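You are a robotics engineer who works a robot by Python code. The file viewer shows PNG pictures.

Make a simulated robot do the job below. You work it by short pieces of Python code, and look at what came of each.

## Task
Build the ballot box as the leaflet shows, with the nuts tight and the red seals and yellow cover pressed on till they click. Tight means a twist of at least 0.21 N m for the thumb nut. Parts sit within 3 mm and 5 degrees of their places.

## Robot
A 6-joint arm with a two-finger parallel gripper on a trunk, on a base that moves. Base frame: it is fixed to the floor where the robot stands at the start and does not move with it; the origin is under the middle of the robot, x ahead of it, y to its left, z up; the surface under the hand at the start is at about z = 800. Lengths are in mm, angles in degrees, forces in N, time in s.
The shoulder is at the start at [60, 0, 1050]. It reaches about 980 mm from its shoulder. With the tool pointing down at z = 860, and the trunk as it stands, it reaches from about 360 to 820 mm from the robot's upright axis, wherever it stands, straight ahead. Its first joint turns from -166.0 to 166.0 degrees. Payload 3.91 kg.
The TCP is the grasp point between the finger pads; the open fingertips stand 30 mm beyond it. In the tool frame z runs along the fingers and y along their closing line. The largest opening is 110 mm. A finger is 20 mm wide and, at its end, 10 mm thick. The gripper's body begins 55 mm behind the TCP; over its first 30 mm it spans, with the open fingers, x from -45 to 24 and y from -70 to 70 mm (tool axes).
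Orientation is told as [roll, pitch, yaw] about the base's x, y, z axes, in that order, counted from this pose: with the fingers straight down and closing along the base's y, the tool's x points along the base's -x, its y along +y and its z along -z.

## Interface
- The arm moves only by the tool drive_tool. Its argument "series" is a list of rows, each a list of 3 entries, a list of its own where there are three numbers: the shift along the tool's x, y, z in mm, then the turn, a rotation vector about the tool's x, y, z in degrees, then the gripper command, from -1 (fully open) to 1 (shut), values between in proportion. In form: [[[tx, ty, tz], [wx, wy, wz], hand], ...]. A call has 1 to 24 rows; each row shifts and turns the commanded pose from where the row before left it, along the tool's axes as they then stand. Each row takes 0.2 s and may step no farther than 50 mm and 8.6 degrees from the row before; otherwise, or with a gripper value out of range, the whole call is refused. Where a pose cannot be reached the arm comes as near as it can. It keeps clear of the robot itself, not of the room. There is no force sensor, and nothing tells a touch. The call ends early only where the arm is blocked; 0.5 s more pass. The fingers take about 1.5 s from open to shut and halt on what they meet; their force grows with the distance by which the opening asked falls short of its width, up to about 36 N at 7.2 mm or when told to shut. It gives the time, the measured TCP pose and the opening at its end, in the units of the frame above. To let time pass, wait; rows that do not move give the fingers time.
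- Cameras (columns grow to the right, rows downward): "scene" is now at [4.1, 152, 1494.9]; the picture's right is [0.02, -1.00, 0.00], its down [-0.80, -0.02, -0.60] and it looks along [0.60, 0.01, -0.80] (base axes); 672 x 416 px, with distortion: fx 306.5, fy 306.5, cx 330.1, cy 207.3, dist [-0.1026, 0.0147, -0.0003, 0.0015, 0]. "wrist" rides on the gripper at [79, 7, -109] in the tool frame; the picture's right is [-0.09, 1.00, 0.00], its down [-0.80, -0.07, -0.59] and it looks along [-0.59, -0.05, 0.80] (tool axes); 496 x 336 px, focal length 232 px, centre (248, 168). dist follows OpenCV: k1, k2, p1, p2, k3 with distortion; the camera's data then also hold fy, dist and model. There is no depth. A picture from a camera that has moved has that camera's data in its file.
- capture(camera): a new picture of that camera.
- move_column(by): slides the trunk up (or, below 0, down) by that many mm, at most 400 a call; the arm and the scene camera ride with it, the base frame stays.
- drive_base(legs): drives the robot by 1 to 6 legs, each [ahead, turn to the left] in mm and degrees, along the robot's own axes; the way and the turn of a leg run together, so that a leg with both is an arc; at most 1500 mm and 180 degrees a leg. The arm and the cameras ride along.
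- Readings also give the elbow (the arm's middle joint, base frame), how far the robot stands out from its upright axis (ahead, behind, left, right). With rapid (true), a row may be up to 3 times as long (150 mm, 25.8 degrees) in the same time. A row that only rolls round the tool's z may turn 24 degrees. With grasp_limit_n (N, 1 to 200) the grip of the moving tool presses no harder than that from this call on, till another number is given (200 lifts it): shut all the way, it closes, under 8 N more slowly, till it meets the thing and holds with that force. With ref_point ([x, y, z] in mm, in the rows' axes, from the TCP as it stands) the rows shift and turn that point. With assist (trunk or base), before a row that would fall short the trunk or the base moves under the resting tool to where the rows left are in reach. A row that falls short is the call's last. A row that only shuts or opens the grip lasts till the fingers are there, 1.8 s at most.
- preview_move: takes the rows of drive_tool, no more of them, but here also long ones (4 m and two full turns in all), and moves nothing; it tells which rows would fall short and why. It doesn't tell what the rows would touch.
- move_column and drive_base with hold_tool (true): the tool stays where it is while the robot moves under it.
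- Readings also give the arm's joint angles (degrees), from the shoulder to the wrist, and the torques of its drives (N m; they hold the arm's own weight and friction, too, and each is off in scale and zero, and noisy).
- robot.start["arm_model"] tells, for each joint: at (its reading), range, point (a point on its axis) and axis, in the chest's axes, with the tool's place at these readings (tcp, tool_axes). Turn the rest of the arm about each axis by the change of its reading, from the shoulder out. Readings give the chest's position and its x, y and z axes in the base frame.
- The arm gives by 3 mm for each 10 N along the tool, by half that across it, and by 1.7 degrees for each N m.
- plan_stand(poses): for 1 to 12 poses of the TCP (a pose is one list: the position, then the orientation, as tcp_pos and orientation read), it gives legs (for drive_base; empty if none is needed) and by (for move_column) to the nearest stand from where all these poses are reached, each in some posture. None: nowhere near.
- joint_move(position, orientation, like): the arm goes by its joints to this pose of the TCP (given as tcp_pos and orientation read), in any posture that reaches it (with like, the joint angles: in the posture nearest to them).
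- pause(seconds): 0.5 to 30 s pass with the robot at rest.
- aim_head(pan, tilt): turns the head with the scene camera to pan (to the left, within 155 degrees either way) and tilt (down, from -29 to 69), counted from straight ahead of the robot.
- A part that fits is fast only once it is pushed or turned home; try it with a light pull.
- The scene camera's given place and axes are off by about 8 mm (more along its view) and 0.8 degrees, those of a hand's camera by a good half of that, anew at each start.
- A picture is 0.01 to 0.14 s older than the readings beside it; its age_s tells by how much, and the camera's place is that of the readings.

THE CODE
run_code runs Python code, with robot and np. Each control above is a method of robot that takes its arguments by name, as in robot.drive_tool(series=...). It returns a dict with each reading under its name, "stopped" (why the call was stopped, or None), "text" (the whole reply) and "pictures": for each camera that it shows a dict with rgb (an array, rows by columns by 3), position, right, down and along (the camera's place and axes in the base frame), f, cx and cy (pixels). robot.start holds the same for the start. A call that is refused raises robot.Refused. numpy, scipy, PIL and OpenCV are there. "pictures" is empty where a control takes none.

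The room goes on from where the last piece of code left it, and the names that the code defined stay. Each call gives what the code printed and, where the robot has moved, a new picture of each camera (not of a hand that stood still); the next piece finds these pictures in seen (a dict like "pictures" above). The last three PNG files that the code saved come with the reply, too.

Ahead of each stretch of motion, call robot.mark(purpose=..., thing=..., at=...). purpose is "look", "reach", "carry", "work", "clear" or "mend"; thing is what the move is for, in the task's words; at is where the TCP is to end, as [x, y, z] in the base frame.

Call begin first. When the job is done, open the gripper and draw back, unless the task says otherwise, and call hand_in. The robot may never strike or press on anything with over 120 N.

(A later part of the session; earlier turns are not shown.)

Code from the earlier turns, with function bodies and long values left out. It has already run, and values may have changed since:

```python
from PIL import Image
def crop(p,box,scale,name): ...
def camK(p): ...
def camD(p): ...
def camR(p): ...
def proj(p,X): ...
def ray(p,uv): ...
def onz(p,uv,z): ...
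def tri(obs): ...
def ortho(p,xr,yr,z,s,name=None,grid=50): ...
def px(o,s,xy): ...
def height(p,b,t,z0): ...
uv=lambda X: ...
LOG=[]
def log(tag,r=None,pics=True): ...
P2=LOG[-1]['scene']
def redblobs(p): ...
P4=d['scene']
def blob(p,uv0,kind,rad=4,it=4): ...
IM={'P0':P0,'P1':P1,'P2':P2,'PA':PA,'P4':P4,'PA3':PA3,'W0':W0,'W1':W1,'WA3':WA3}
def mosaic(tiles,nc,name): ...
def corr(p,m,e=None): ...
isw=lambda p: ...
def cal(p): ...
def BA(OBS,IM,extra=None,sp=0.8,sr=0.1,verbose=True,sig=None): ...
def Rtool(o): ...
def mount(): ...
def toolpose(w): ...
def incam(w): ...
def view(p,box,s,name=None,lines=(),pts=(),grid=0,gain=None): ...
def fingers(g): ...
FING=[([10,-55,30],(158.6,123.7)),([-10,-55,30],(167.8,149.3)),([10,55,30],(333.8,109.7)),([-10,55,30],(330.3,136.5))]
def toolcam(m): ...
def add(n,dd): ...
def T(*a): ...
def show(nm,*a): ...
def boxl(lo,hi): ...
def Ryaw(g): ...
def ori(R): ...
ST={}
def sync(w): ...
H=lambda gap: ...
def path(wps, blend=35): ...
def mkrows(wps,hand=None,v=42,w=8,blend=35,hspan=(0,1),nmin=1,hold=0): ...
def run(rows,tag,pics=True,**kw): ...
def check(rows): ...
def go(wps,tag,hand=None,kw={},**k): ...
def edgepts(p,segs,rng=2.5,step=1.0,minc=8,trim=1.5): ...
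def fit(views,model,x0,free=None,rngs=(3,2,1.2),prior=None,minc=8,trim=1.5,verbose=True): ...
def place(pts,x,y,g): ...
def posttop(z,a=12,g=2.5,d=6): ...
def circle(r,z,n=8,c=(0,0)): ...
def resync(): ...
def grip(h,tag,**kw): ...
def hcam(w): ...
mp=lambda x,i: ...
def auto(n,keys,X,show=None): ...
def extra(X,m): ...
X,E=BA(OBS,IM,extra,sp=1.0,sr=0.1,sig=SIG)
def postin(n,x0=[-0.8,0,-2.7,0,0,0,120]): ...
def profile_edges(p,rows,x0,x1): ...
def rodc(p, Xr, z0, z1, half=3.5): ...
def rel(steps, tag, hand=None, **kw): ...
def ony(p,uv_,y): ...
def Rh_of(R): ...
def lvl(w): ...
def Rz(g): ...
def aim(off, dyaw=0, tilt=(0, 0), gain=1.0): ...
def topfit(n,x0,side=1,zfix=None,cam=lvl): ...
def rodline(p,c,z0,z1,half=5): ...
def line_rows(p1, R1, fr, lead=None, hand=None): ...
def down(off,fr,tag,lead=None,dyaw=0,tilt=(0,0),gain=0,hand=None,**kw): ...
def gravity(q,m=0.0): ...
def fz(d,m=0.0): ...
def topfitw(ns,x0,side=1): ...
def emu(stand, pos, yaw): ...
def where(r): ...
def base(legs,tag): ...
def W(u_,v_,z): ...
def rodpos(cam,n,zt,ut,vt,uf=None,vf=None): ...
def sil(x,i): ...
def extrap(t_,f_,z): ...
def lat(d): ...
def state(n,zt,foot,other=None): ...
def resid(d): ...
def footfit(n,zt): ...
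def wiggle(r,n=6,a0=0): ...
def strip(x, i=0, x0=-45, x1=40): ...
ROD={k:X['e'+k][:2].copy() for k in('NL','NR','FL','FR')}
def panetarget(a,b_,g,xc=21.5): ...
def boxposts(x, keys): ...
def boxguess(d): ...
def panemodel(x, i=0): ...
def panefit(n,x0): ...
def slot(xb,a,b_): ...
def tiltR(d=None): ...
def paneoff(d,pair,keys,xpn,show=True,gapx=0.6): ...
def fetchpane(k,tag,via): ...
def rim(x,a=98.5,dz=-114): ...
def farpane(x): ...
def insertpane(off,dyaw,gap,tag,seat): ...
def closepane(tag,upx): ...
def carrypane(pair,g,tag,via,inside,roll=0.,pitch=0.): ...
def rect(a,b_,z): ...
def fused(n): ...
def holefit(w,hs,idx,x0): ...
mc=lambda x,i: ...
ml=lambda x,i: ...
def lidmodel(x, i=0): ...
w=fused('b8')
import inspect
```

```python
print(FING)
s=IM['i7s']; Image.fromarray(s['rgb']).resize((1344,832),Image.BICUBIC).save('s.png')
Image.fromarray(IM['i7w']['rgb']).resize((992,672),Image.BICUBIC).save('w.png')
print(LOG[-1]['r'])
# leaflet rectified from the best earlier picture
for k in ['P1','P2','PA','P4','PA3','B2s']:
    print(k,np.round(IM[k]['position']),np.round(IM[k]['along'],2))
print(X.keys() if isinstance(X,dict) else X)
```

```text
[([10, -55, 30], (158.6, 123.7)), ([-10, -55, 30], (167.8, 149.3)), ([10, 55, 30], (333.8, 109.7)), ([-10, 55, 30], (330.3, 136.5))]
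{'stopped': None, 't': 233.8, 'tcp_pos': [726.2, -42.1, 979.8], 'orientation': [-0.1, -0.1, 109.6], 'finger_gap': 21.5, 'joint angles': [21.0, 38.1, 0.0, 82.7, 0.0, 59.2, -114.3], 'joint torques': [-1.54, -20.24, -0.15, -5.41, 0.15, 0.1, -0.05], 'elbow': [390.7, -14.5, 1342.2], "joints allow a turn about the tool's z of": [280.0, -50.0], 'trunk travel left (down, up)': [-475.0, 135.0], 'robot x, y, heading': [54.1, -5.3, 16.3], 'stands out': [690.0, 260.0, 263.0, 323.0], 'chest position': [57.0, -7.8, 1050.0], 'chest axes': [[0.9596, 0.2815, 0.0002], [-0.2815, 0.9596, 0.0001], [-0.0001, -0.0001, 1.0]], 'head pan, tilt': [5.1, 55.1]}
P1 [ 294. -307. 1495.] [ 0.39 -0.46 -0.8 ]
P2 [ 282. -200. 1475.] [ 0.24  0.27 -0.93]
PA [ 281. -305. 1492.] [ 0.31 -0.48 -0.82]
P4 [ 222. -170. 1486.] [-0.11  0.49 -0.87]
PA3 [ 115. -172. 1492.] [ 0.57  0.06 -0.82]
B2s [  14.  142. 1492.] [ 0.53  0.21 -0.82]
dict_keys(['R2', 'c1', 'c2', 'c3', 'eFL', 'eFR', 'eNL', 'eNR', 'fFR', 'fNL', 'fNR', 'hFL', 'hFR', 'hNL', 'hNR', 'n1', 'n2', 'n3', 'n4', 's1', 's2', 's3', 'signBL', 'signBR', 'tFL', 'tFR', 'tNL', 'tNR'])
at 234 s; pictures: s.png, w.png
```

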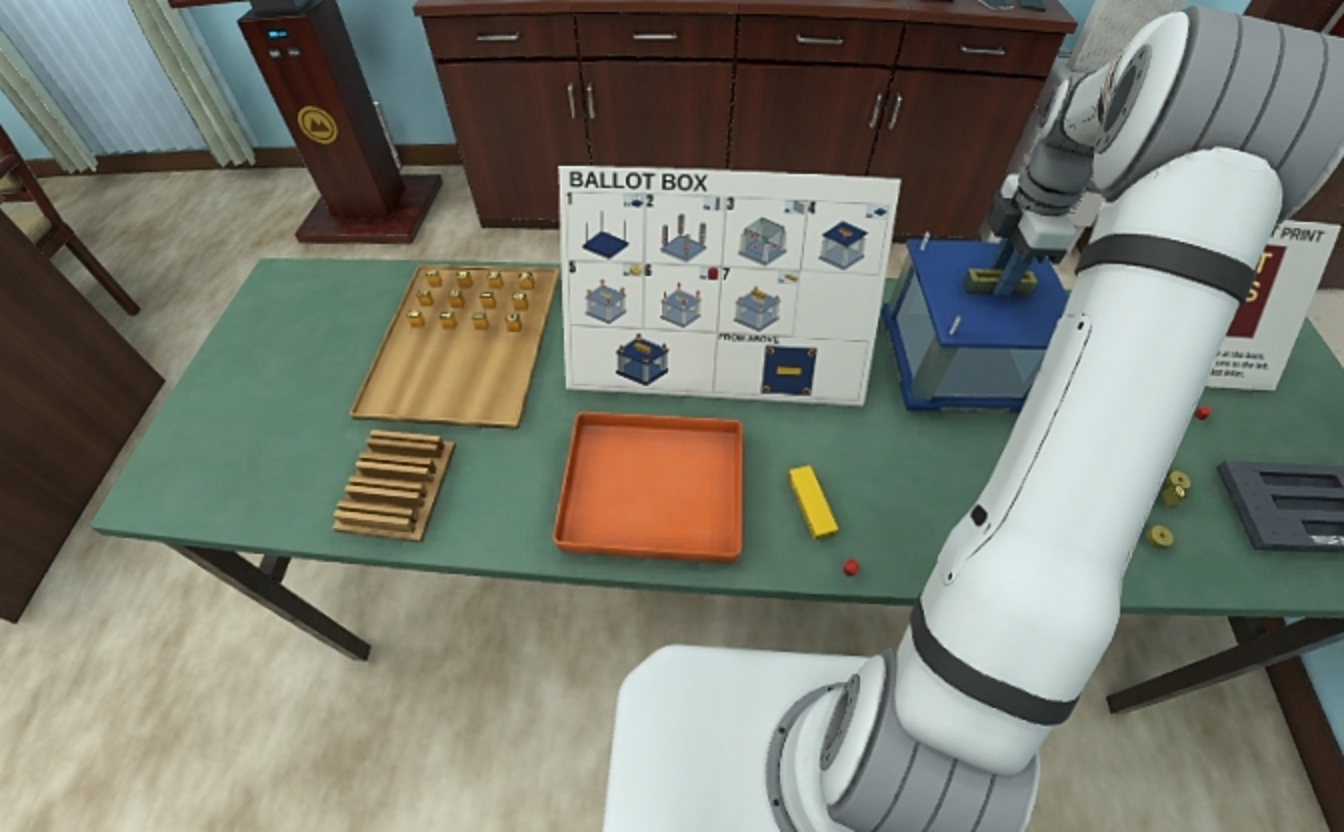

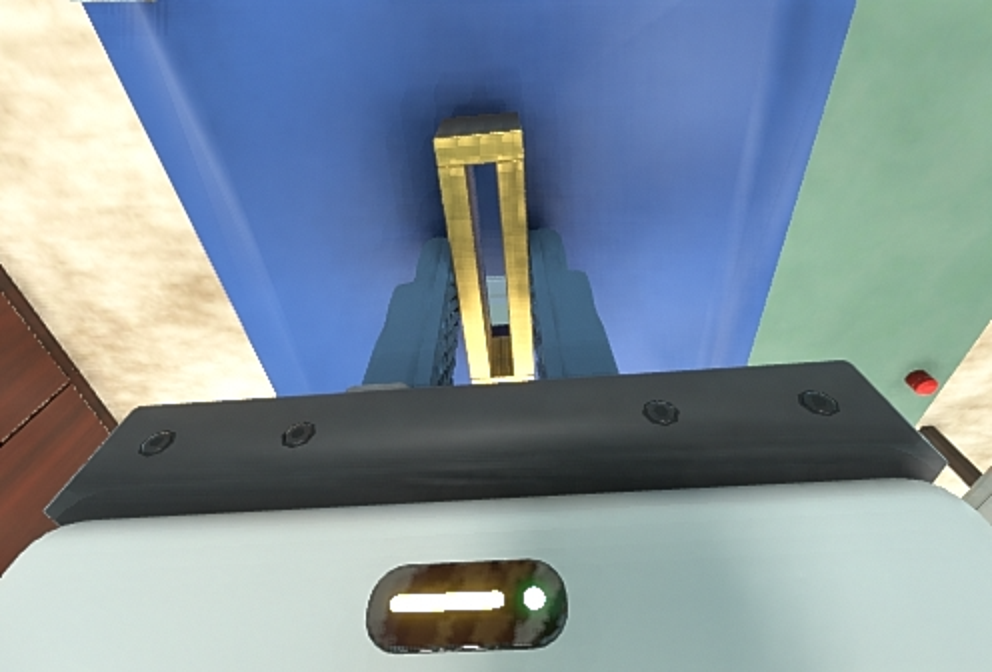

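```python
crop(IM['i7s'],(275,120,450,205),8,'a.png')
for k in ['PA3','PA','P1']:
    print(k,proj(cal(IM[k]),[X['n1'],X['n2'],X['n3'],X['n4']]).round())
ortho(cal(IM['PA']),(450,760),(-420,-130),810,3.2,'b.png',grid=50)
ortho(cal(IM['PA3']),(450,760),(-420,-130),810,3.2,'c.png',grid=50)
print({k:np.round(X[k],1) for k in ['n1','n2','n3','n4','s1','s2','s3']})
```

```text
PA3 [[410. 242.]
 [420. 211.]
 [399. 182.]
 [367. 187.]]
PA [[249. 343.]
 [226. 306.]
 [180. 302.]
 [159. 341.]]
P1 [[260. 352.]
 [242. 312.]
 [197. 303.]
 [172. 340.]]
{'n1': array([ 513.8, -319.4,  811.2]), 'n2': array([ 610.9, -351.9,  809.9]), 'n3': array([ 707.6, -296.6,  811.5]), 'n4': array([ 680.8, -205.8,  810.6]), 's1': array([343.9,  47.2, 807.5]), 's2': array([ 752.4, -403.9,  806. ]), 's3': array([ 572.4, -681.5,  806. ])}
at 234 s; pictures: a.png, b.png, c.png
```

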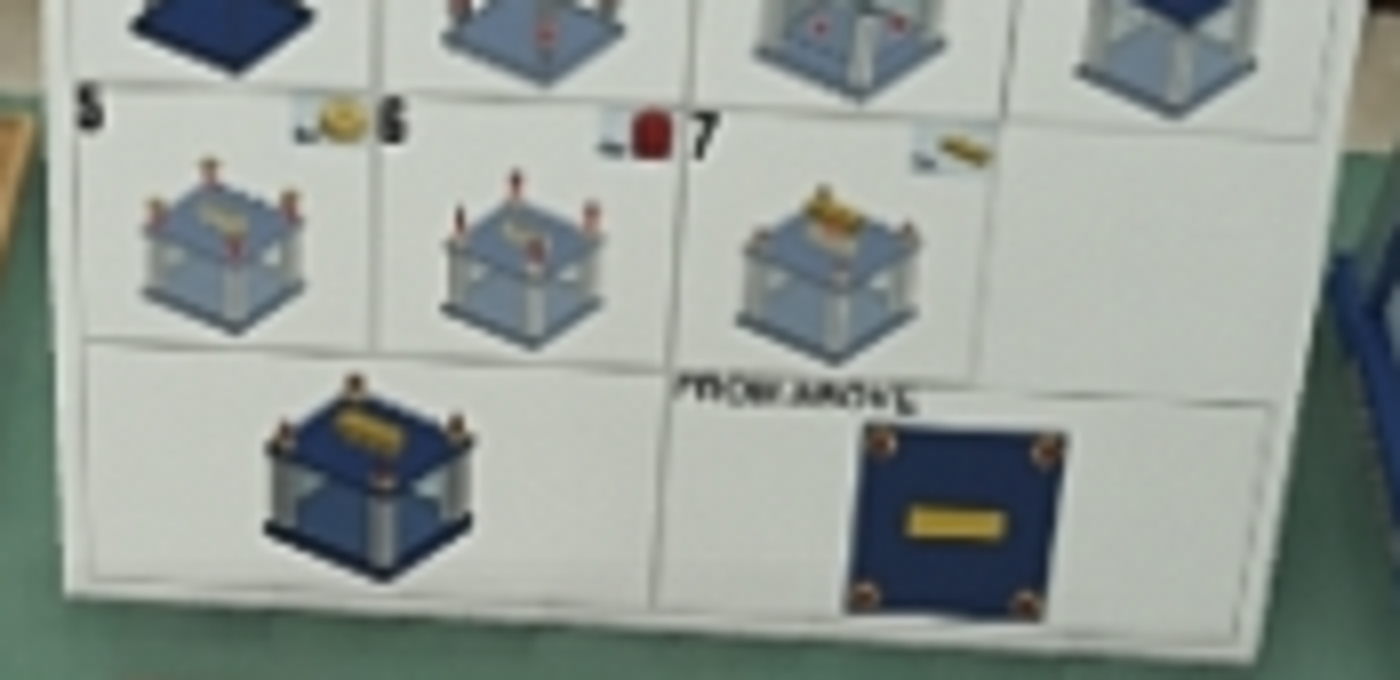

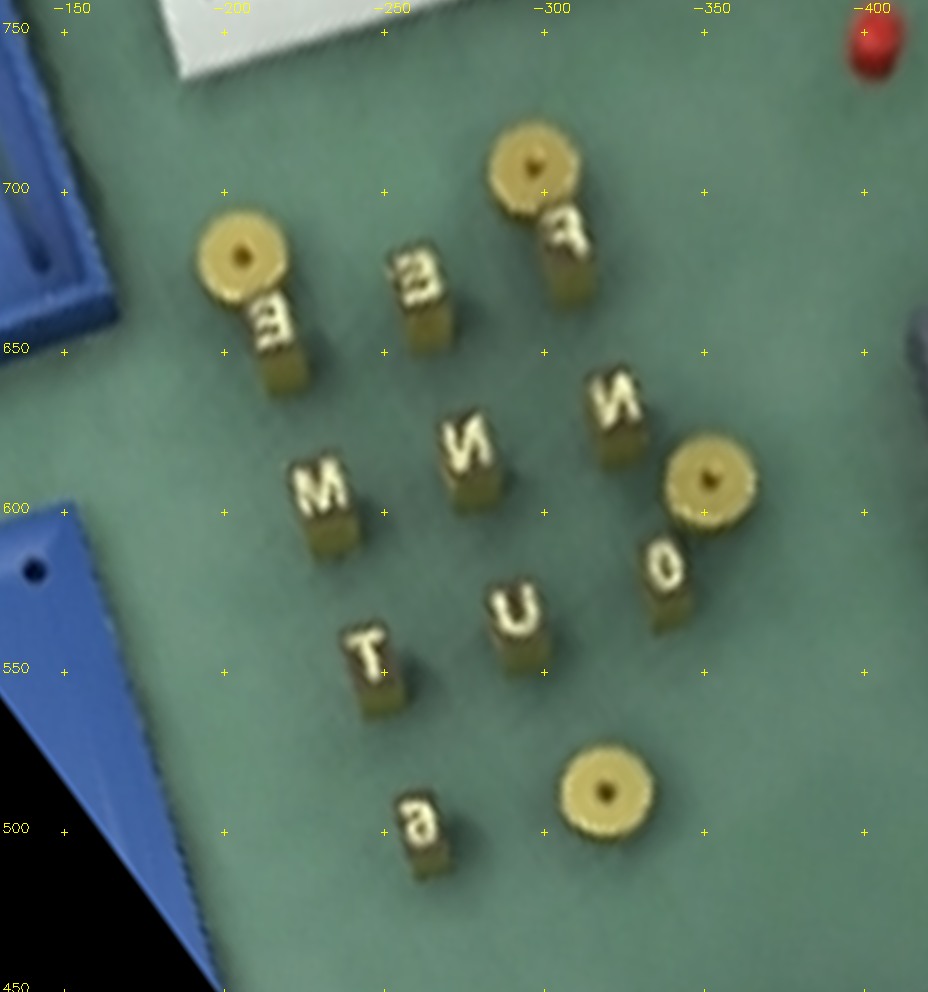

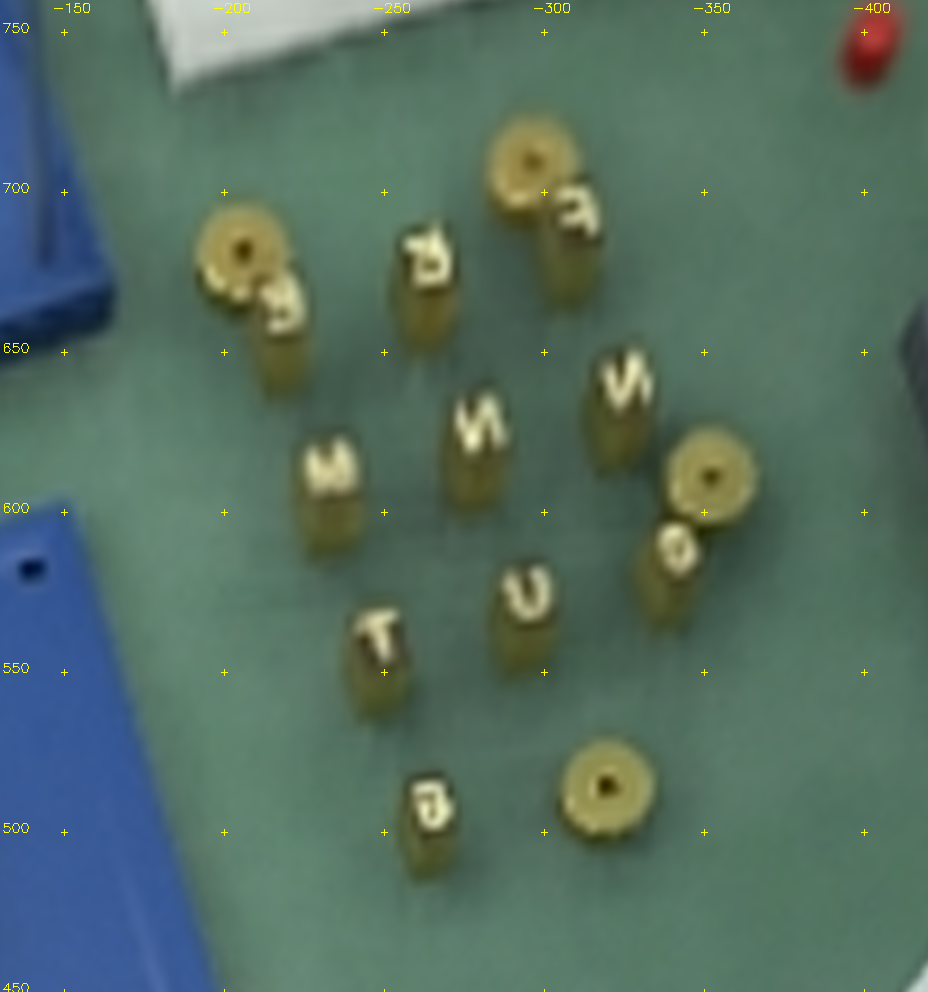

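```python
t7=np.array([d['r']['joint torques'][6] for d in LOG if d['r']]); print('J7 torque',t7.mean().round(3),t7.std().round(3),t7[-25:])
robot.mark(purpose='clear',thing='lid',at=[724,-40,1030])
p=ST['p'].copy()
rows=[[[0,0,0],[0,0,0],H(42)]]
h_=ST['h']; ST['h']=H(42)
n1=X['n1']
rows2=mkrows([(np.array([p[0],p[1],1035.]),Ryaw(109.7)),(np.array([600,-215,1030.]),Ryaw(108)),(np.array([n1[0]-2,n1[1]+1,930.]),Ryaw(107)),(np.array([n1[0]-2,n1[1]+1,872.]),Ryaw(107))],v=40,blend=30)
ST['h']=h_
print(len(rows2),check(rows+rows2))
r=robot.drive_tool(series=rows); ST['h']=H(42); print(r['finger_gap'],r['tcp_pos'])
robot.mark(purpose='reach',thing='thumb nut',at=[float(n1[0]),float(n1[1]),830])
d=run(rows2,'j0')
view(cal(d['wrist']),(150,20,350,200),5,'a.png',pts=[n1])
```

```text
J7 torque -0.026 0.04 [-0.05  0.    0.04 -0.09  0.04  0.01 -0.01 -0.01 -0.06 -0.01  0.03 -0.05
 -0.06 -0.03 -0.08 -0.06 -0.09 -0.03 -0.02  0.03  0.01 -0.09 -0.06 -0.03
 -0.05]
14 True
41.6 [726.9, -41.7, 976.4]
j0 t 237.9 tcp [ 512.62 -318.97  872.38] [ -0.31   0.13 107.14] err [ 0.86 -0.56  0.38] [-0.31  0.13  0.14] read [512.9, -318.9, 873.5] gap 41.6
   q [55.9, 35.9, 0.0, 107.8, 0.3, 36.2, -146.9] tau [-0.09, -20.4, 0.12, -4.65, -0.12, -0.04, 0.0] chestz 1049.9
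at 238 s; pictures: scene, wrist, a.png
```

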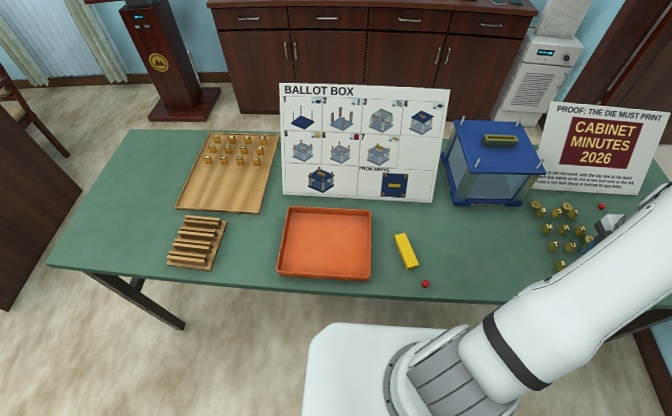

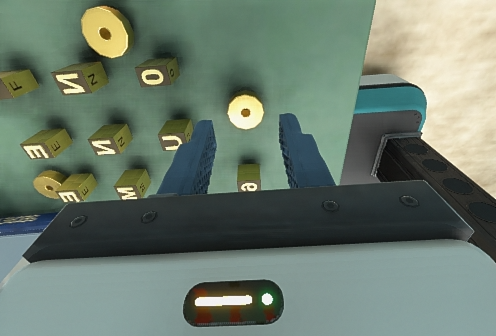

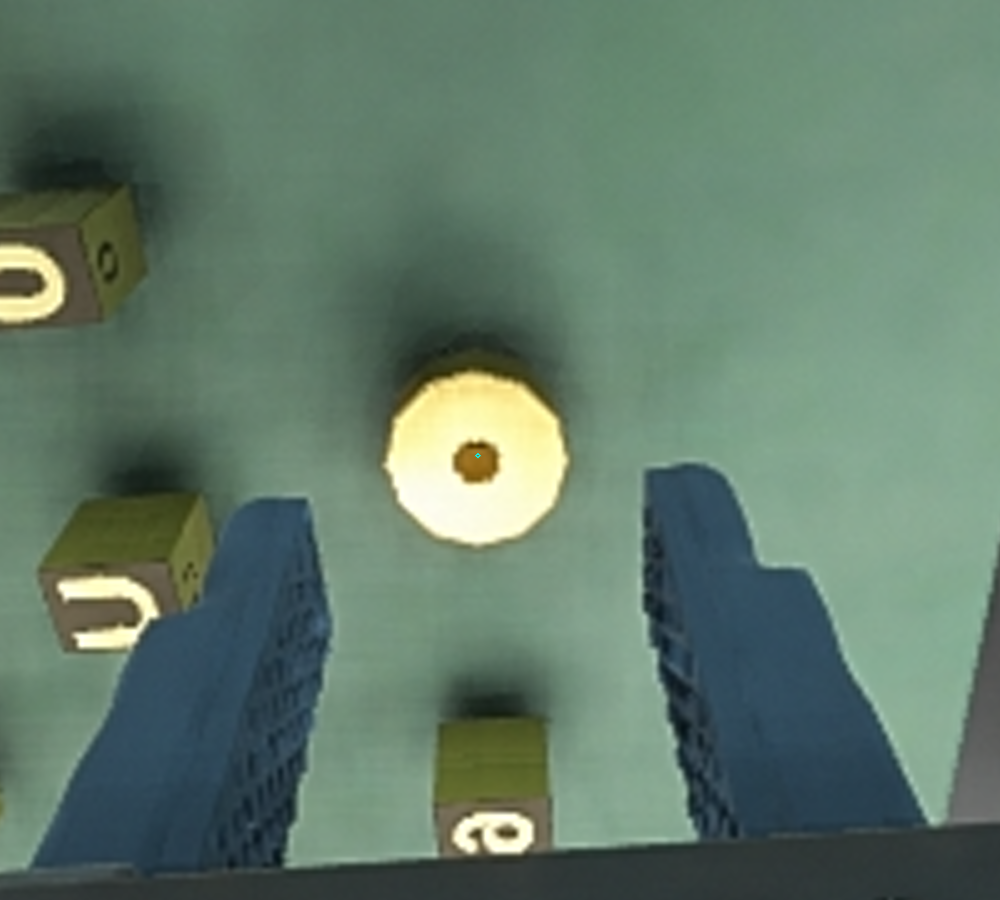

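```python
def poly(cx,cy,R_,z,ph,n=12):
    an=np.radians(ph)+np.linspace(0,2*np.pi,n+1); P_=np.c_[cx+R_*np.cos(an),cy+R_*np.sin(an),np.full(n+1,z)]
    return [[P_[i],P_[i+1]] for i in range(n)]
w=fused('j0')
res={}
for nm in ['n1','n2']:
    best=None
    for ph in (0,7.5,15,22.5):
        x=fit([w],lambda x,i:poly(x[0],x[1],x[2],x[3],x[4]),[X[nm][0],X[nm][1],14.5,810.5,ph],free=[0,1,2,4],rngs=(2.5,1.5,1.0),trim=1.0)
    res[nm]=x
a=view(w,(215,85,275,145),12,lines=poly(*res['n1']),grid=10)
b=view(w,(78,2,138,62),12,lines=poly(*res['n2'])+poly(*res['n2'][:3],797,res['n2'][4]),grid=10)
a0=view(w,(215,85,275,145),12,grid=10); b0=view(w,(78,2,138,62),12,grid=10)
mosaic([a0,b0,a,b],2,'a.png')
```

```text
fit [ 513.78 -317.75   13.93  810.5    11.2 ] n [91] mad 0.1
fit [ 513.77 -317.74   13.94  810.5    12.95] n [90] mad 0.07
fit [ 513.77 -317.74   13.94  810.5    12.96] n [91] mad 0.07
fit [ 513.77 -317.74   13.94  810.5    12.96] n [91] mad 0.07
fit [ 611.91 -350.25   14.26  810.5     9.64] n [135] mad 0.1
fit [ 611.9  -350.26   14.26  810.5     9.75] n [136] mad 0.1
fit [ 611.9  -350.26   14.26  810.5     9.78] n [135] mad 0.1
fit [ 611.9  -350.26   14.26  810.5     9.78] n [136] mad 0.1
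at 238 s; pictures: a.png
```

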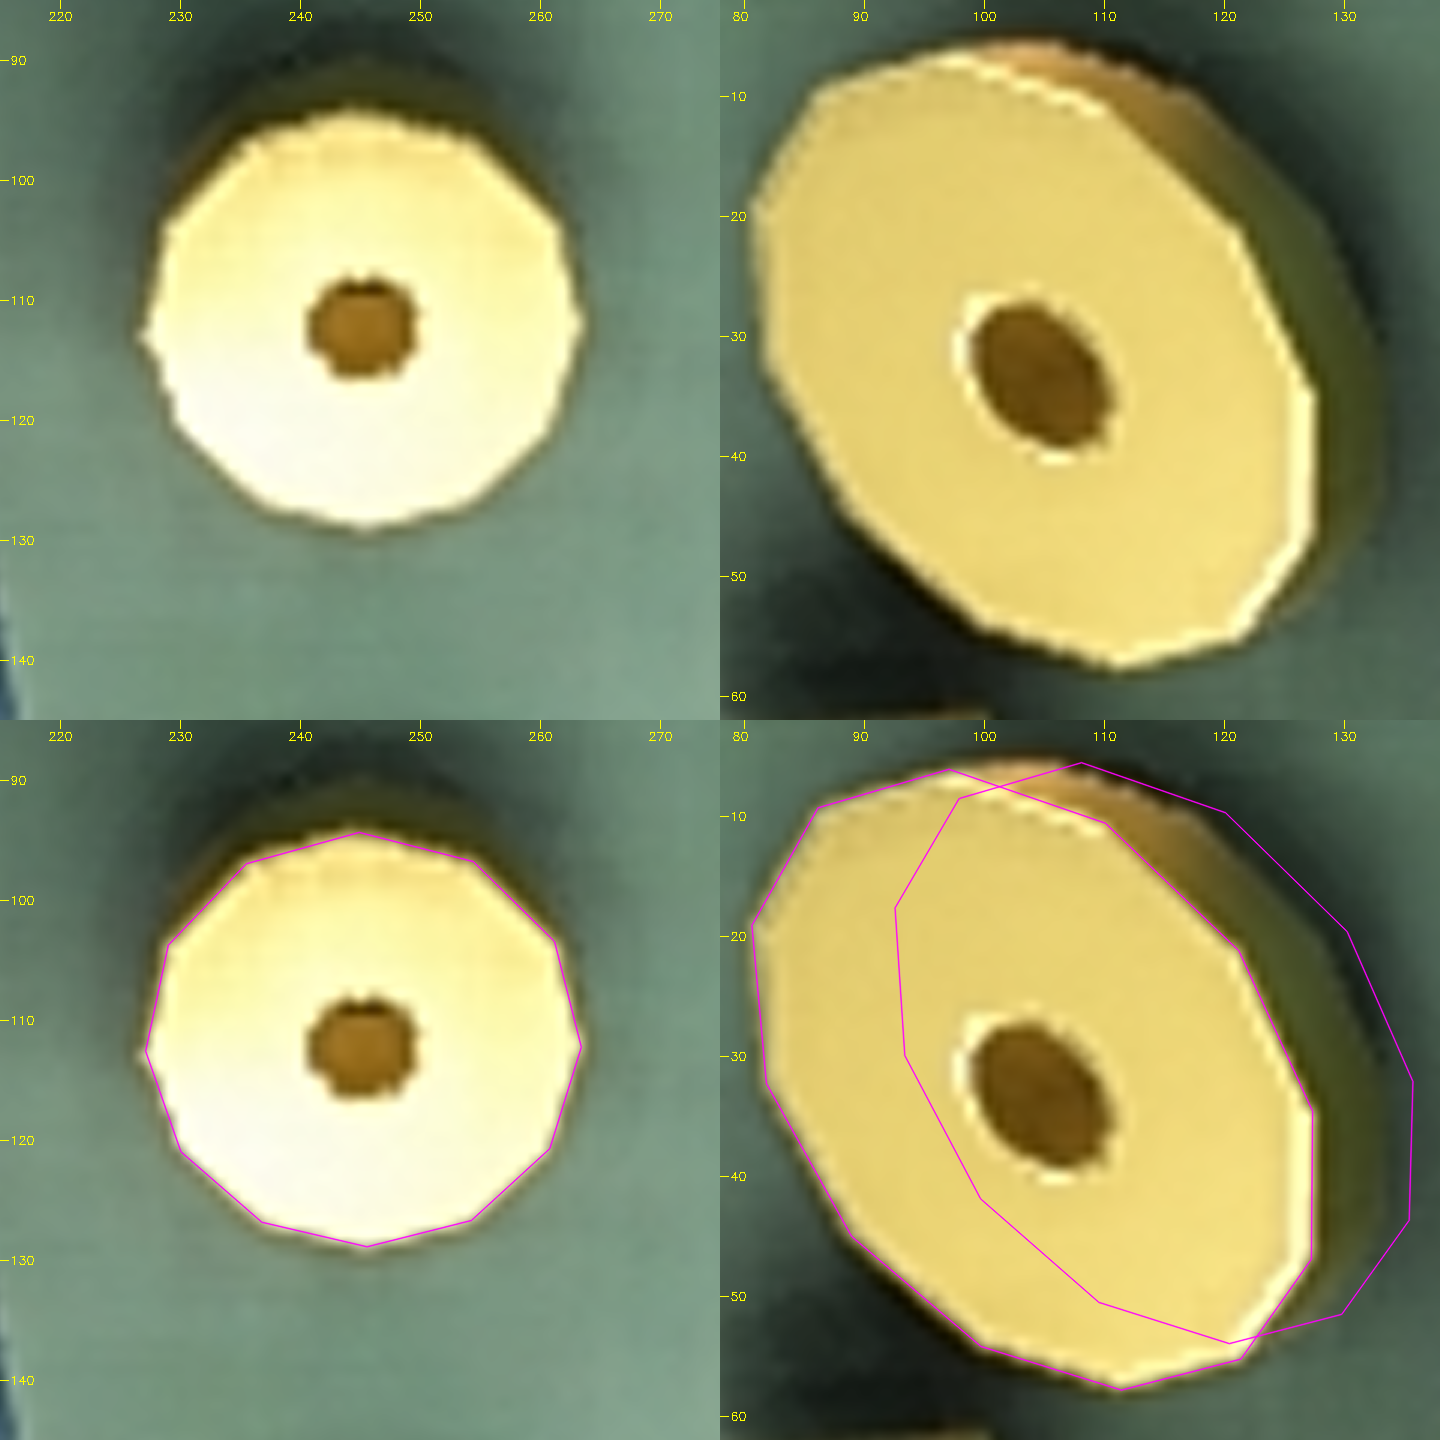

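```python
def nutfit(p,c,z,R0=14.5,free=[0,1,2,4],ph0=None):
    best=None
    for ph in ((0,7.5,15,22.5) if ph0 is None else (ph0,)):
        x=fit([p],lambda x,i:poly(*x),[c[0],c[1],R0,z,ph],free=free,rngs=(2.5,1.5,1.0),trim=1.0,verbose=False)
        ep=edgepts(p,poly(*x),1.0,trim=1.0); Q=proj(p,np.array(poly(*x)).reshape(-1,3)).reshape(-1,2,2)
        e=np.median([abs(np.cross(np.r_[(Q[i,1]-Q[i,0])/np.linalg.norm(Q[i,1]-Q[i,0]),0],np.r_[q-Q[i,0],0])[2]) for i,q,_ in ep])
        if best is None or e<best[0]: best=(e,x,len(ep))
    best[1][4]%=30
    print('nut',best[1].round(2),'mad',round(best[0],2),'n',best[2]); return best[1]
lw=lvl(IM['j0w']); xn=nutfit(lw,(1,-1),808.5-872.7)
dy=((xn[4]+15)+15)%30-15; dy=dy if dy>0 else dy+30; print('dyaw',dy)
d=down([xn[0],xn[1],832-872.7],[1,2,2,1.5,1,.5],'j1',lead=.6,dyaw=dy)
lw1=lvl(d['wrist']); xn1=nutfit(lw1,(0,0),808.5-832)
view(lw1,(186,70,306,190),8,'a.png',lines=poly(*xn1),grid=10)
```

```text
nut [  1.57  -1.4   14.08 -64.2   25.77] mad 0.07 n 91
dyaw 10.765184736197142
j1 t 239.3 tcp [ 513.94 -317.59  829.5 ] [ -0.35   0.12 117.51] err [ 1.31 -1.1  -1.8 ] [-0.35  0.12 -0.26] read [514.4, -318.5, 829.9] gap 41.6
   q [55.7, 40.4, 0.0, 107.8, 0.4, 31.6, -157.3] tau [0.5, -20.92, -0.16, -4.8, 0.04, -0.06, -0.12] chestz 1049.9
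nut [  0.68   0.91  14.07 -23.5   15.18] mad 0.15 n 113
at 239 s; pictures: scene, wrist, a.png
```

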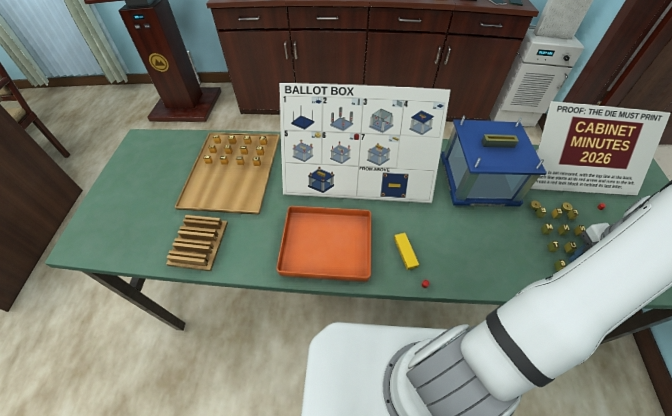

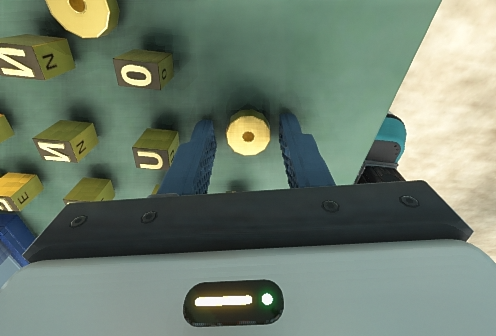

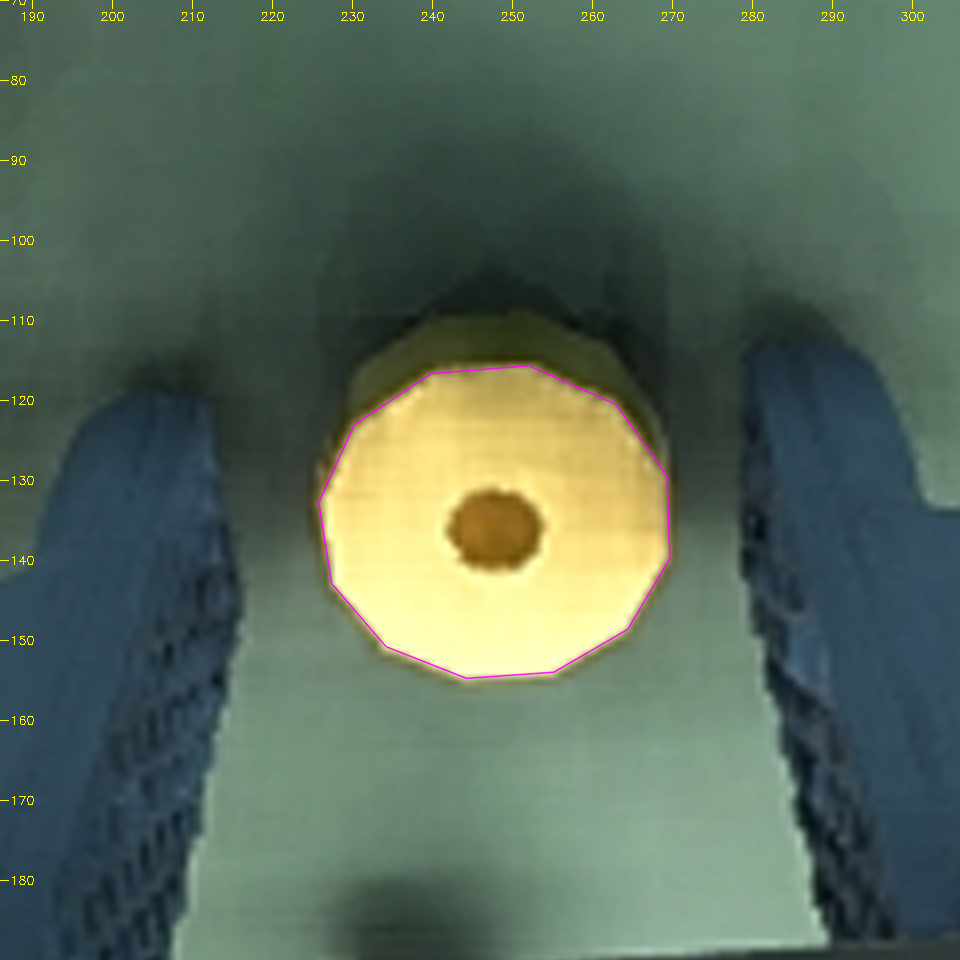

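```python
rows=[[[-0.5,0.8,1.3],[0,0,0],ST['h']],[[0,0,0],[0,0,0],1]]
d=run(rows,'j2')
lw2=lvl(d['wrist']); xn2=nutfit(lw2,(0,0),-22.2)
print('fz',fz(d))
print(ROD)
for q in LOG:
    if 'cmd' in q and q['tag'][0] in 'abcd' and q['cmd'][0][2]<1000 and q['cmd'][0][0]>600 and q['cmd'][0][1]>-160: print(q['tag'],q['cmd'][0].round(1),ori(q['cmd'][1]).round(1),q['r']['tcp_pos'],q['r']['finger_gap'])
```

```text
j2 t 240.2 tcp [ 513.89 -316.72  831.56] [ -0.16   0.2  117.73] err [ 2.2  -0.3   1.56] [-0.16  0.2  -0.03] read [513.3, -318.6, 829.9] gap 25.2
   q [55.6, 40.5, 0.0, 107.8, 0.0, 31.6, -156.9] tau [-0.6, -19.02, 0.02, -4.45, 0.21, 0.05, -0.05] chestz 1049.9
nut [  0.03  -0.41  14.16 -22.2   24.83] mad 0.19 n 108
fz 2.8983852294487336
{'NL': array([623.61045572,   7.08051371]), 'NR': array([ 676.93604671, -143.75298001]), 'FL': array([774.4474239 ,  60.41947645]), 'FR': array([827.81769416, -90.41566821])}
a6 [ 677.3 -145.2  952.5] [  0.    0.  -70.5] [676.7, -147.0, 1057.5] 24.0
a10 [ 675.8 -146.2  948.5] [  0.    0.  -70.5] [679.6, -145.6, 950.0] 24.0
a11 [ 675.3 -146.4  931.5] [  0.    0.  -70.5] [678.2, -146.1, 931.6] 24.0
a12 [ 675.3 -146.4  928.5] [  0.    0.  -70.5] [678.2, -146.2, 931.2] 24.0
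b0 [ 675.3 -146.4  928.5] [  0.    0.  -70.5] [677.7, -146.3, 928.7] 44.0
b9 [828.6 -92.5 947. ] [ -0.3   0.1 -70.4] [829.8, -92.4, 947.4] 23.9
b10 [828.6 -92.5 936. ] [ -0.3   0.1 -70.4] [828.5, -92.6, 938.9] 23.9
c0 [828.6 -92.5 936. ] [ -0.3   0.1 -70.4] [829.6, -93.4, 936.6] 43.9
c12 [773.3  62.9 942.5] [  0.5  -0.9 109.6] [776.6, 61.6, 943.9] 23.8
c13 [773.3  62.9 930.5] [  0.5  -0.9 109.6] [775.9, 61.0, 933.0] 23.8
d0 [773.3  62.9 930.5] [  0.5  -0.9 109.6] [776.2, 61.2, 932.8] 43.7
d10 [621.3   9.  945. ] [  0.1  -0.3 109.5] [623.6, 9.2, 947.0] 23.8
d11 [621.3   9.  932.6] [  0.1  -0.3 109.5] [622.8, 8.5, 933.8] 23.8
at 240 s; pictures: scene, wrist
```

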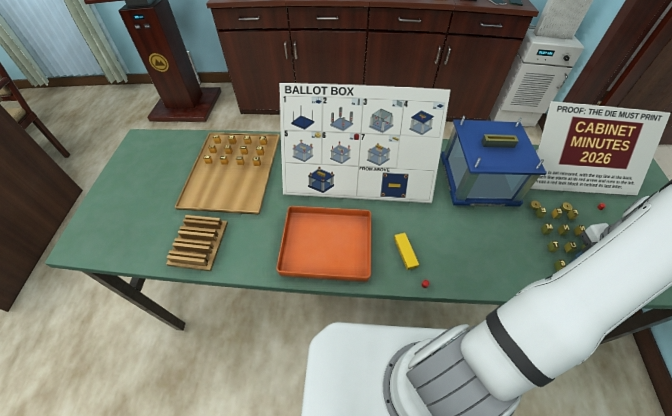

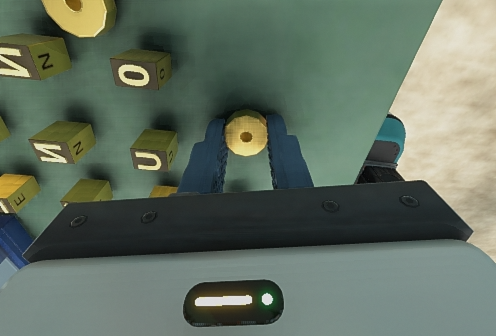

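```python
a0=view(lw2,(206,92,286,172),9,lines=poly(*xn2),grid=10)
rod=ROD['NR']; robot.mark(purpose='carry',thing='thumb nut',at=[float(rod[0]),float(rod[1]),1000])
p=ST['p'].copy()
rows=[[[0,0,-4],[0,0,0],1],[[0,0,-12],[0,0,0],1]]
sv=ST['p'].copy(); ST['p']=p+[0,0,16]
tgt=np.array([rod[0]-1.8,rod[1]+0.5,1044.])
rows+=mkrows([(np.array([p[0]+5,p[1]+5,930.]),Ryaw(119)),(np.array([620,-205,1058.]),Ryaw(138)),(tgt+[0,0,12],Ryaw(145))],v=40,blend=45)
ST['p']=sv
rows+=[[[0,0,7],[0,0,0],1],[[0,0,4],[0,0,0],1],[[0,0,1],[0,0,0],1]]
print(len(rows),check(rows))
d=run(rows,'j3')
lw3=lvl(d['wrist']); xn3=nutfit(lw3,(0,0),-22.2)
a1=view(lw3,(206,72,286,152),9,lines=poly(*xn3),grid=10)
mosaic([a0,a1],2,'a.png')
```

```text
15 True
j3 t 243.5 tcp [ 677.34 -143.55 1043.29] [ -0.13   0.47 144.82] err [ 2.2  -0.29 -0.71] [-0.13  0.47 -0.18] read [677.5, -145.5, 1042.4] gap 25.2
   q [31.6, 30.0, 0.0, 86.1, 0.1, 63.5, -160.1] tau [0.3, -20.92, 0.18, -7.79, -0.05, -0.06, -0.08] chestz 1049.9
nut [  0.13  -0.46  13.85 -22.2   19.67] mad 0.18 n 102
at 244 s; pictures: scene, wrist, a.png
```

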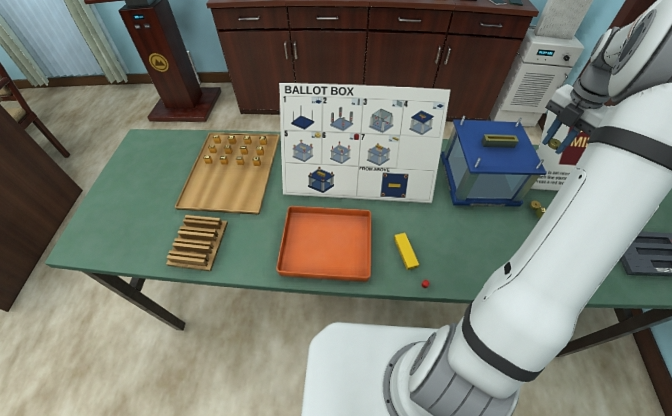

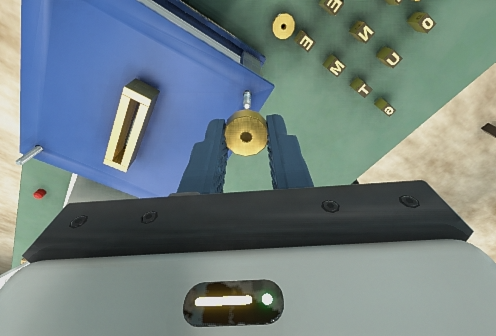

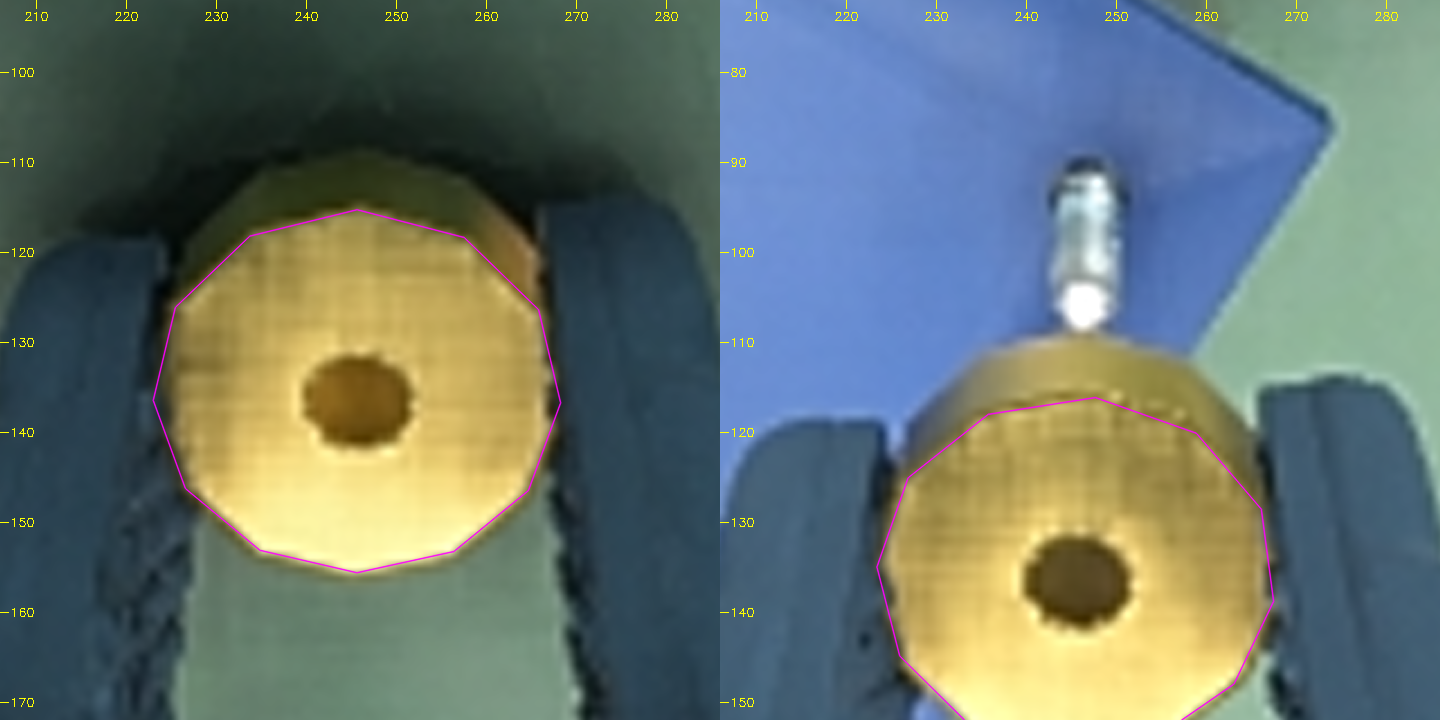

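```python
def tipc(p,uv0,rad=4.2):
    im=p['rgb'].astype(float).min(2); c=np.array(uv0,float); yy,xx=np.mgrid[:im.shape[0],:im.shape[1]]
    for i in range(4):
        m=np.hypot(xx-c[0],yy-c[1])<=rad; pk=im[m].max(); w=np.clip(im-(pk-45),0,None)*m; c=np.array([(w*xx).sum(),(w*yy).sum()])/w.sum()
    return c
c=tipc(lw3,(246.3,105.8)); print(c)
zt=1043.3
for z in (966,968,970): print(z,onz(lw3,c,z-zt)[0].round(2))
for z in (939,941,943): print(z,onz(lw3,(246.9,93.7),z-zt)[0].round(2))
hc=blob(lw3,(245.7,136.7),'dark',rad=8); print(hc,onz(lw3,hc,-22.2)[0].round(2))
# lid corners and collar give the lid's height in this view
wf=fused('j3'); 
print(onz(wf,c,968)[0].round(2),ROD['NR'])
view(wf,(0,0,300,220),4.5,'a.png',lines=place(np.array(rect(97.7,97.7,941)),725.7,-41.7,19.45).tolist()+[[[*ROD[k],941],[*ROD[k],968]] for k in ROD],grid=20)
```

```text
[246.47534247 105.75890411]
966 [  0.92  -0.3  -77.3 ]
968 [  0.16  -0.22 -75.3 ]
970 [ -0.59  -0.14 -73.3 ]
939 [  -0.18    0.01 -104.3 ]
941 [  -0.83    0.08 -102.3 ]
943 [  -1.48    0.15 -100.3 ]
[245.74668007 136.6748715 ] [  0.01  -0.32 -22.2 ]
[ 677.54 -144.36  968.  ] [ 676.93604671 -143.75298001]
at 244 s; pictures: a.png
```

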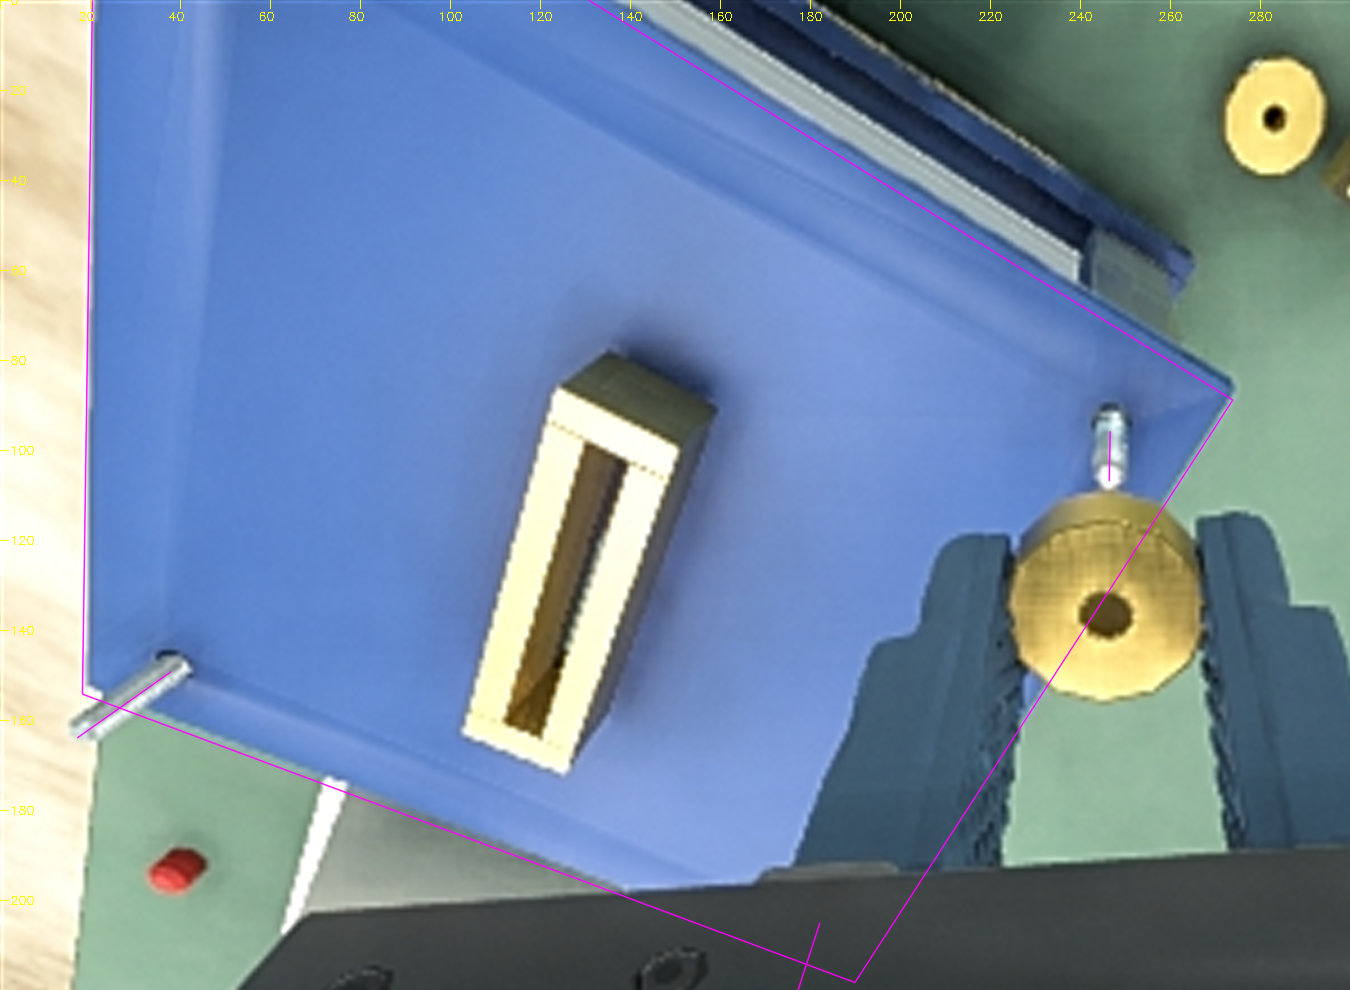

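```python
d=down([0.1,0.1,996.5-1043.5],[2,3,3,2,1.2,.7,.4],'j4',lead=.5)
print('fz',fz(d),lat(d))
lw4=lvl(d['wrist']); xn4=nutfit(lw4,(0,0),-22.2)
view(lw4,(196,82,296,172),9,'a.png',lines=poly(*xn3),grid=10)
```

```text
j4 t 245.1 tcp [ 677.15 -143.65 1001.91] [ -0.33   0.54 144.85] err [ 2.15 -0.37  4.91] [-0.33  0.54 -0.15] read [677.3, -145.0, 1002.7] gap 25.2
   q [31.6, 32.4, 0.0, 89.1, 0.1, 58.0, -160.2] tau [-0.98, -15.83, 0.28, -5.23, 0.08, -0.34, -0.02] chestz 1049.8
fz 10.397620290418951 (np.float64(-1.8), -1.1)
nut [  0.1   -0.56  13.86 -22.2   22.6 ] mad 0.22 n 106
at 245 s; pictures: scene, wrist, a.png
```

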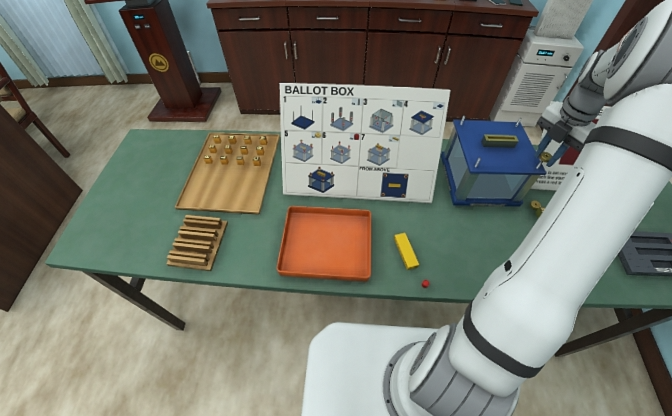

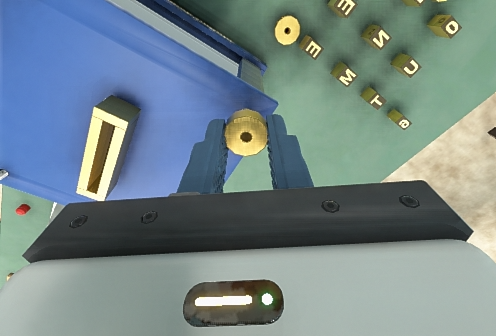

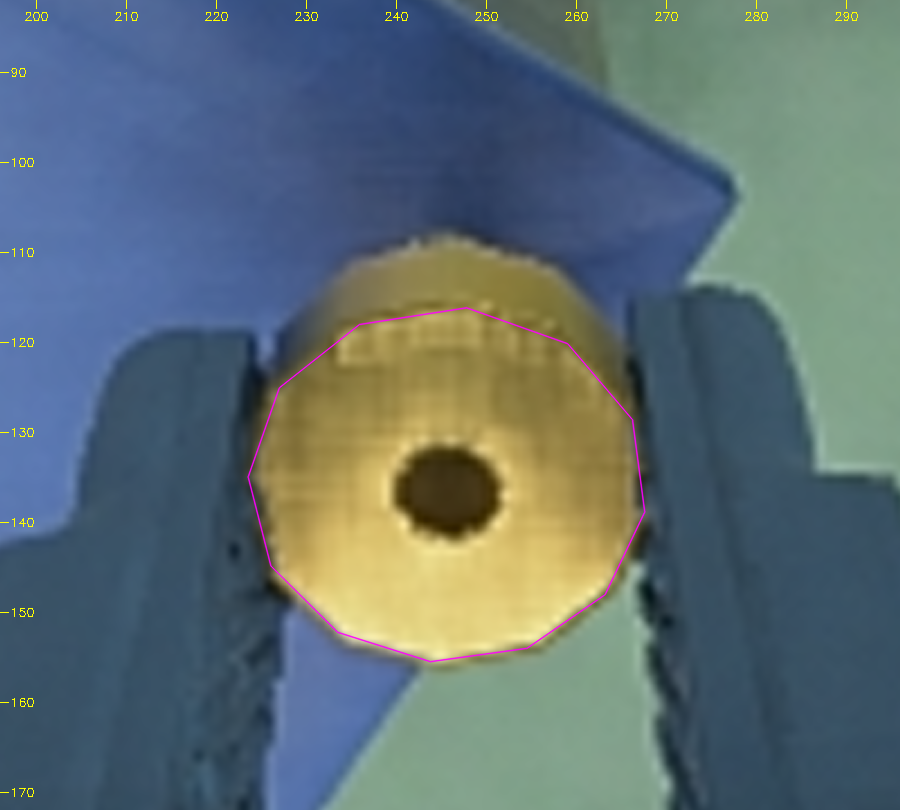

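```python
def cornerfit(p,x0,z,L=60,free=[0,1,2]):
    # lid corner at (x,y), edges leaving along angle a and a-90
    def mdl(x,i):
        c=np.array([x[0],x[1],x[3]]); e1=Rz(x[2])@[1,0,0]; e2=Rz(x[2]-90)@[1,0,0]
        return [[c+3*e1,c+L*e1],[c+2*e2,c+14*e2]]
    return fit([p],mdl,[*x0,z],free=free,rngs=(2,1.2,1)),mdl
A3=onz(lw3,(274.3,86),941.5-1043)[0]; A4=onz(lw4,(277.8,103.3),941.5-1002.3)[0]; print(A3,A4)
a=view(lw3,(226,72,296,142),10,grid=10); b=view(lw4,(226,72,296,142),10,grid=10)
dif=dict(lw4); dif['rgb']=np.clip(128+2*(lw4['rgb'].astype(int)-lw3['rgb'].astype(int)),0,255).astype(np.uint8)
mosaic([a,b],2,'a.png')
for k,p_ in (('j3',lw3),('j4',lw4)):
    im=p_['rgb'].astype(float); print(k,[int(im[r_,243:249,0].mean()-im[r_,243:249,2].mean()) for r_ in range(105,120)], blob(p_,(245.7,136.7),'dark',rad=8).round(2))
# collar in both views -> height of lid
print(tri([(fused('j3'),(123.3,86.2)),(fused('j4'),(91,108.5))]))
view(lw4,(60,80,160,210),7,'b.png',grid=10)
```

```text
[  -5.85325761   24.79602817 -101.5       ] [ -5.35398536  23.47181689 -60.8       ]
j3 [-13, -14, -17, -16, 14, 54, 79, 86, 87, 88, 88, 88, 91, 92, 92] [245.75 136.67]
j4 [-49, -47, -36, -10, 23, 51, 64, 68, 70, 71, 73, 77, 84, 88, 88] [245.75 136.61]
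(array([747.74337435, -94.73346687, 990.07886334]), [array([0.2, 0.2]), array([-0.2, -0.2])])
at 245 s; pictures: a.png, b.png
```

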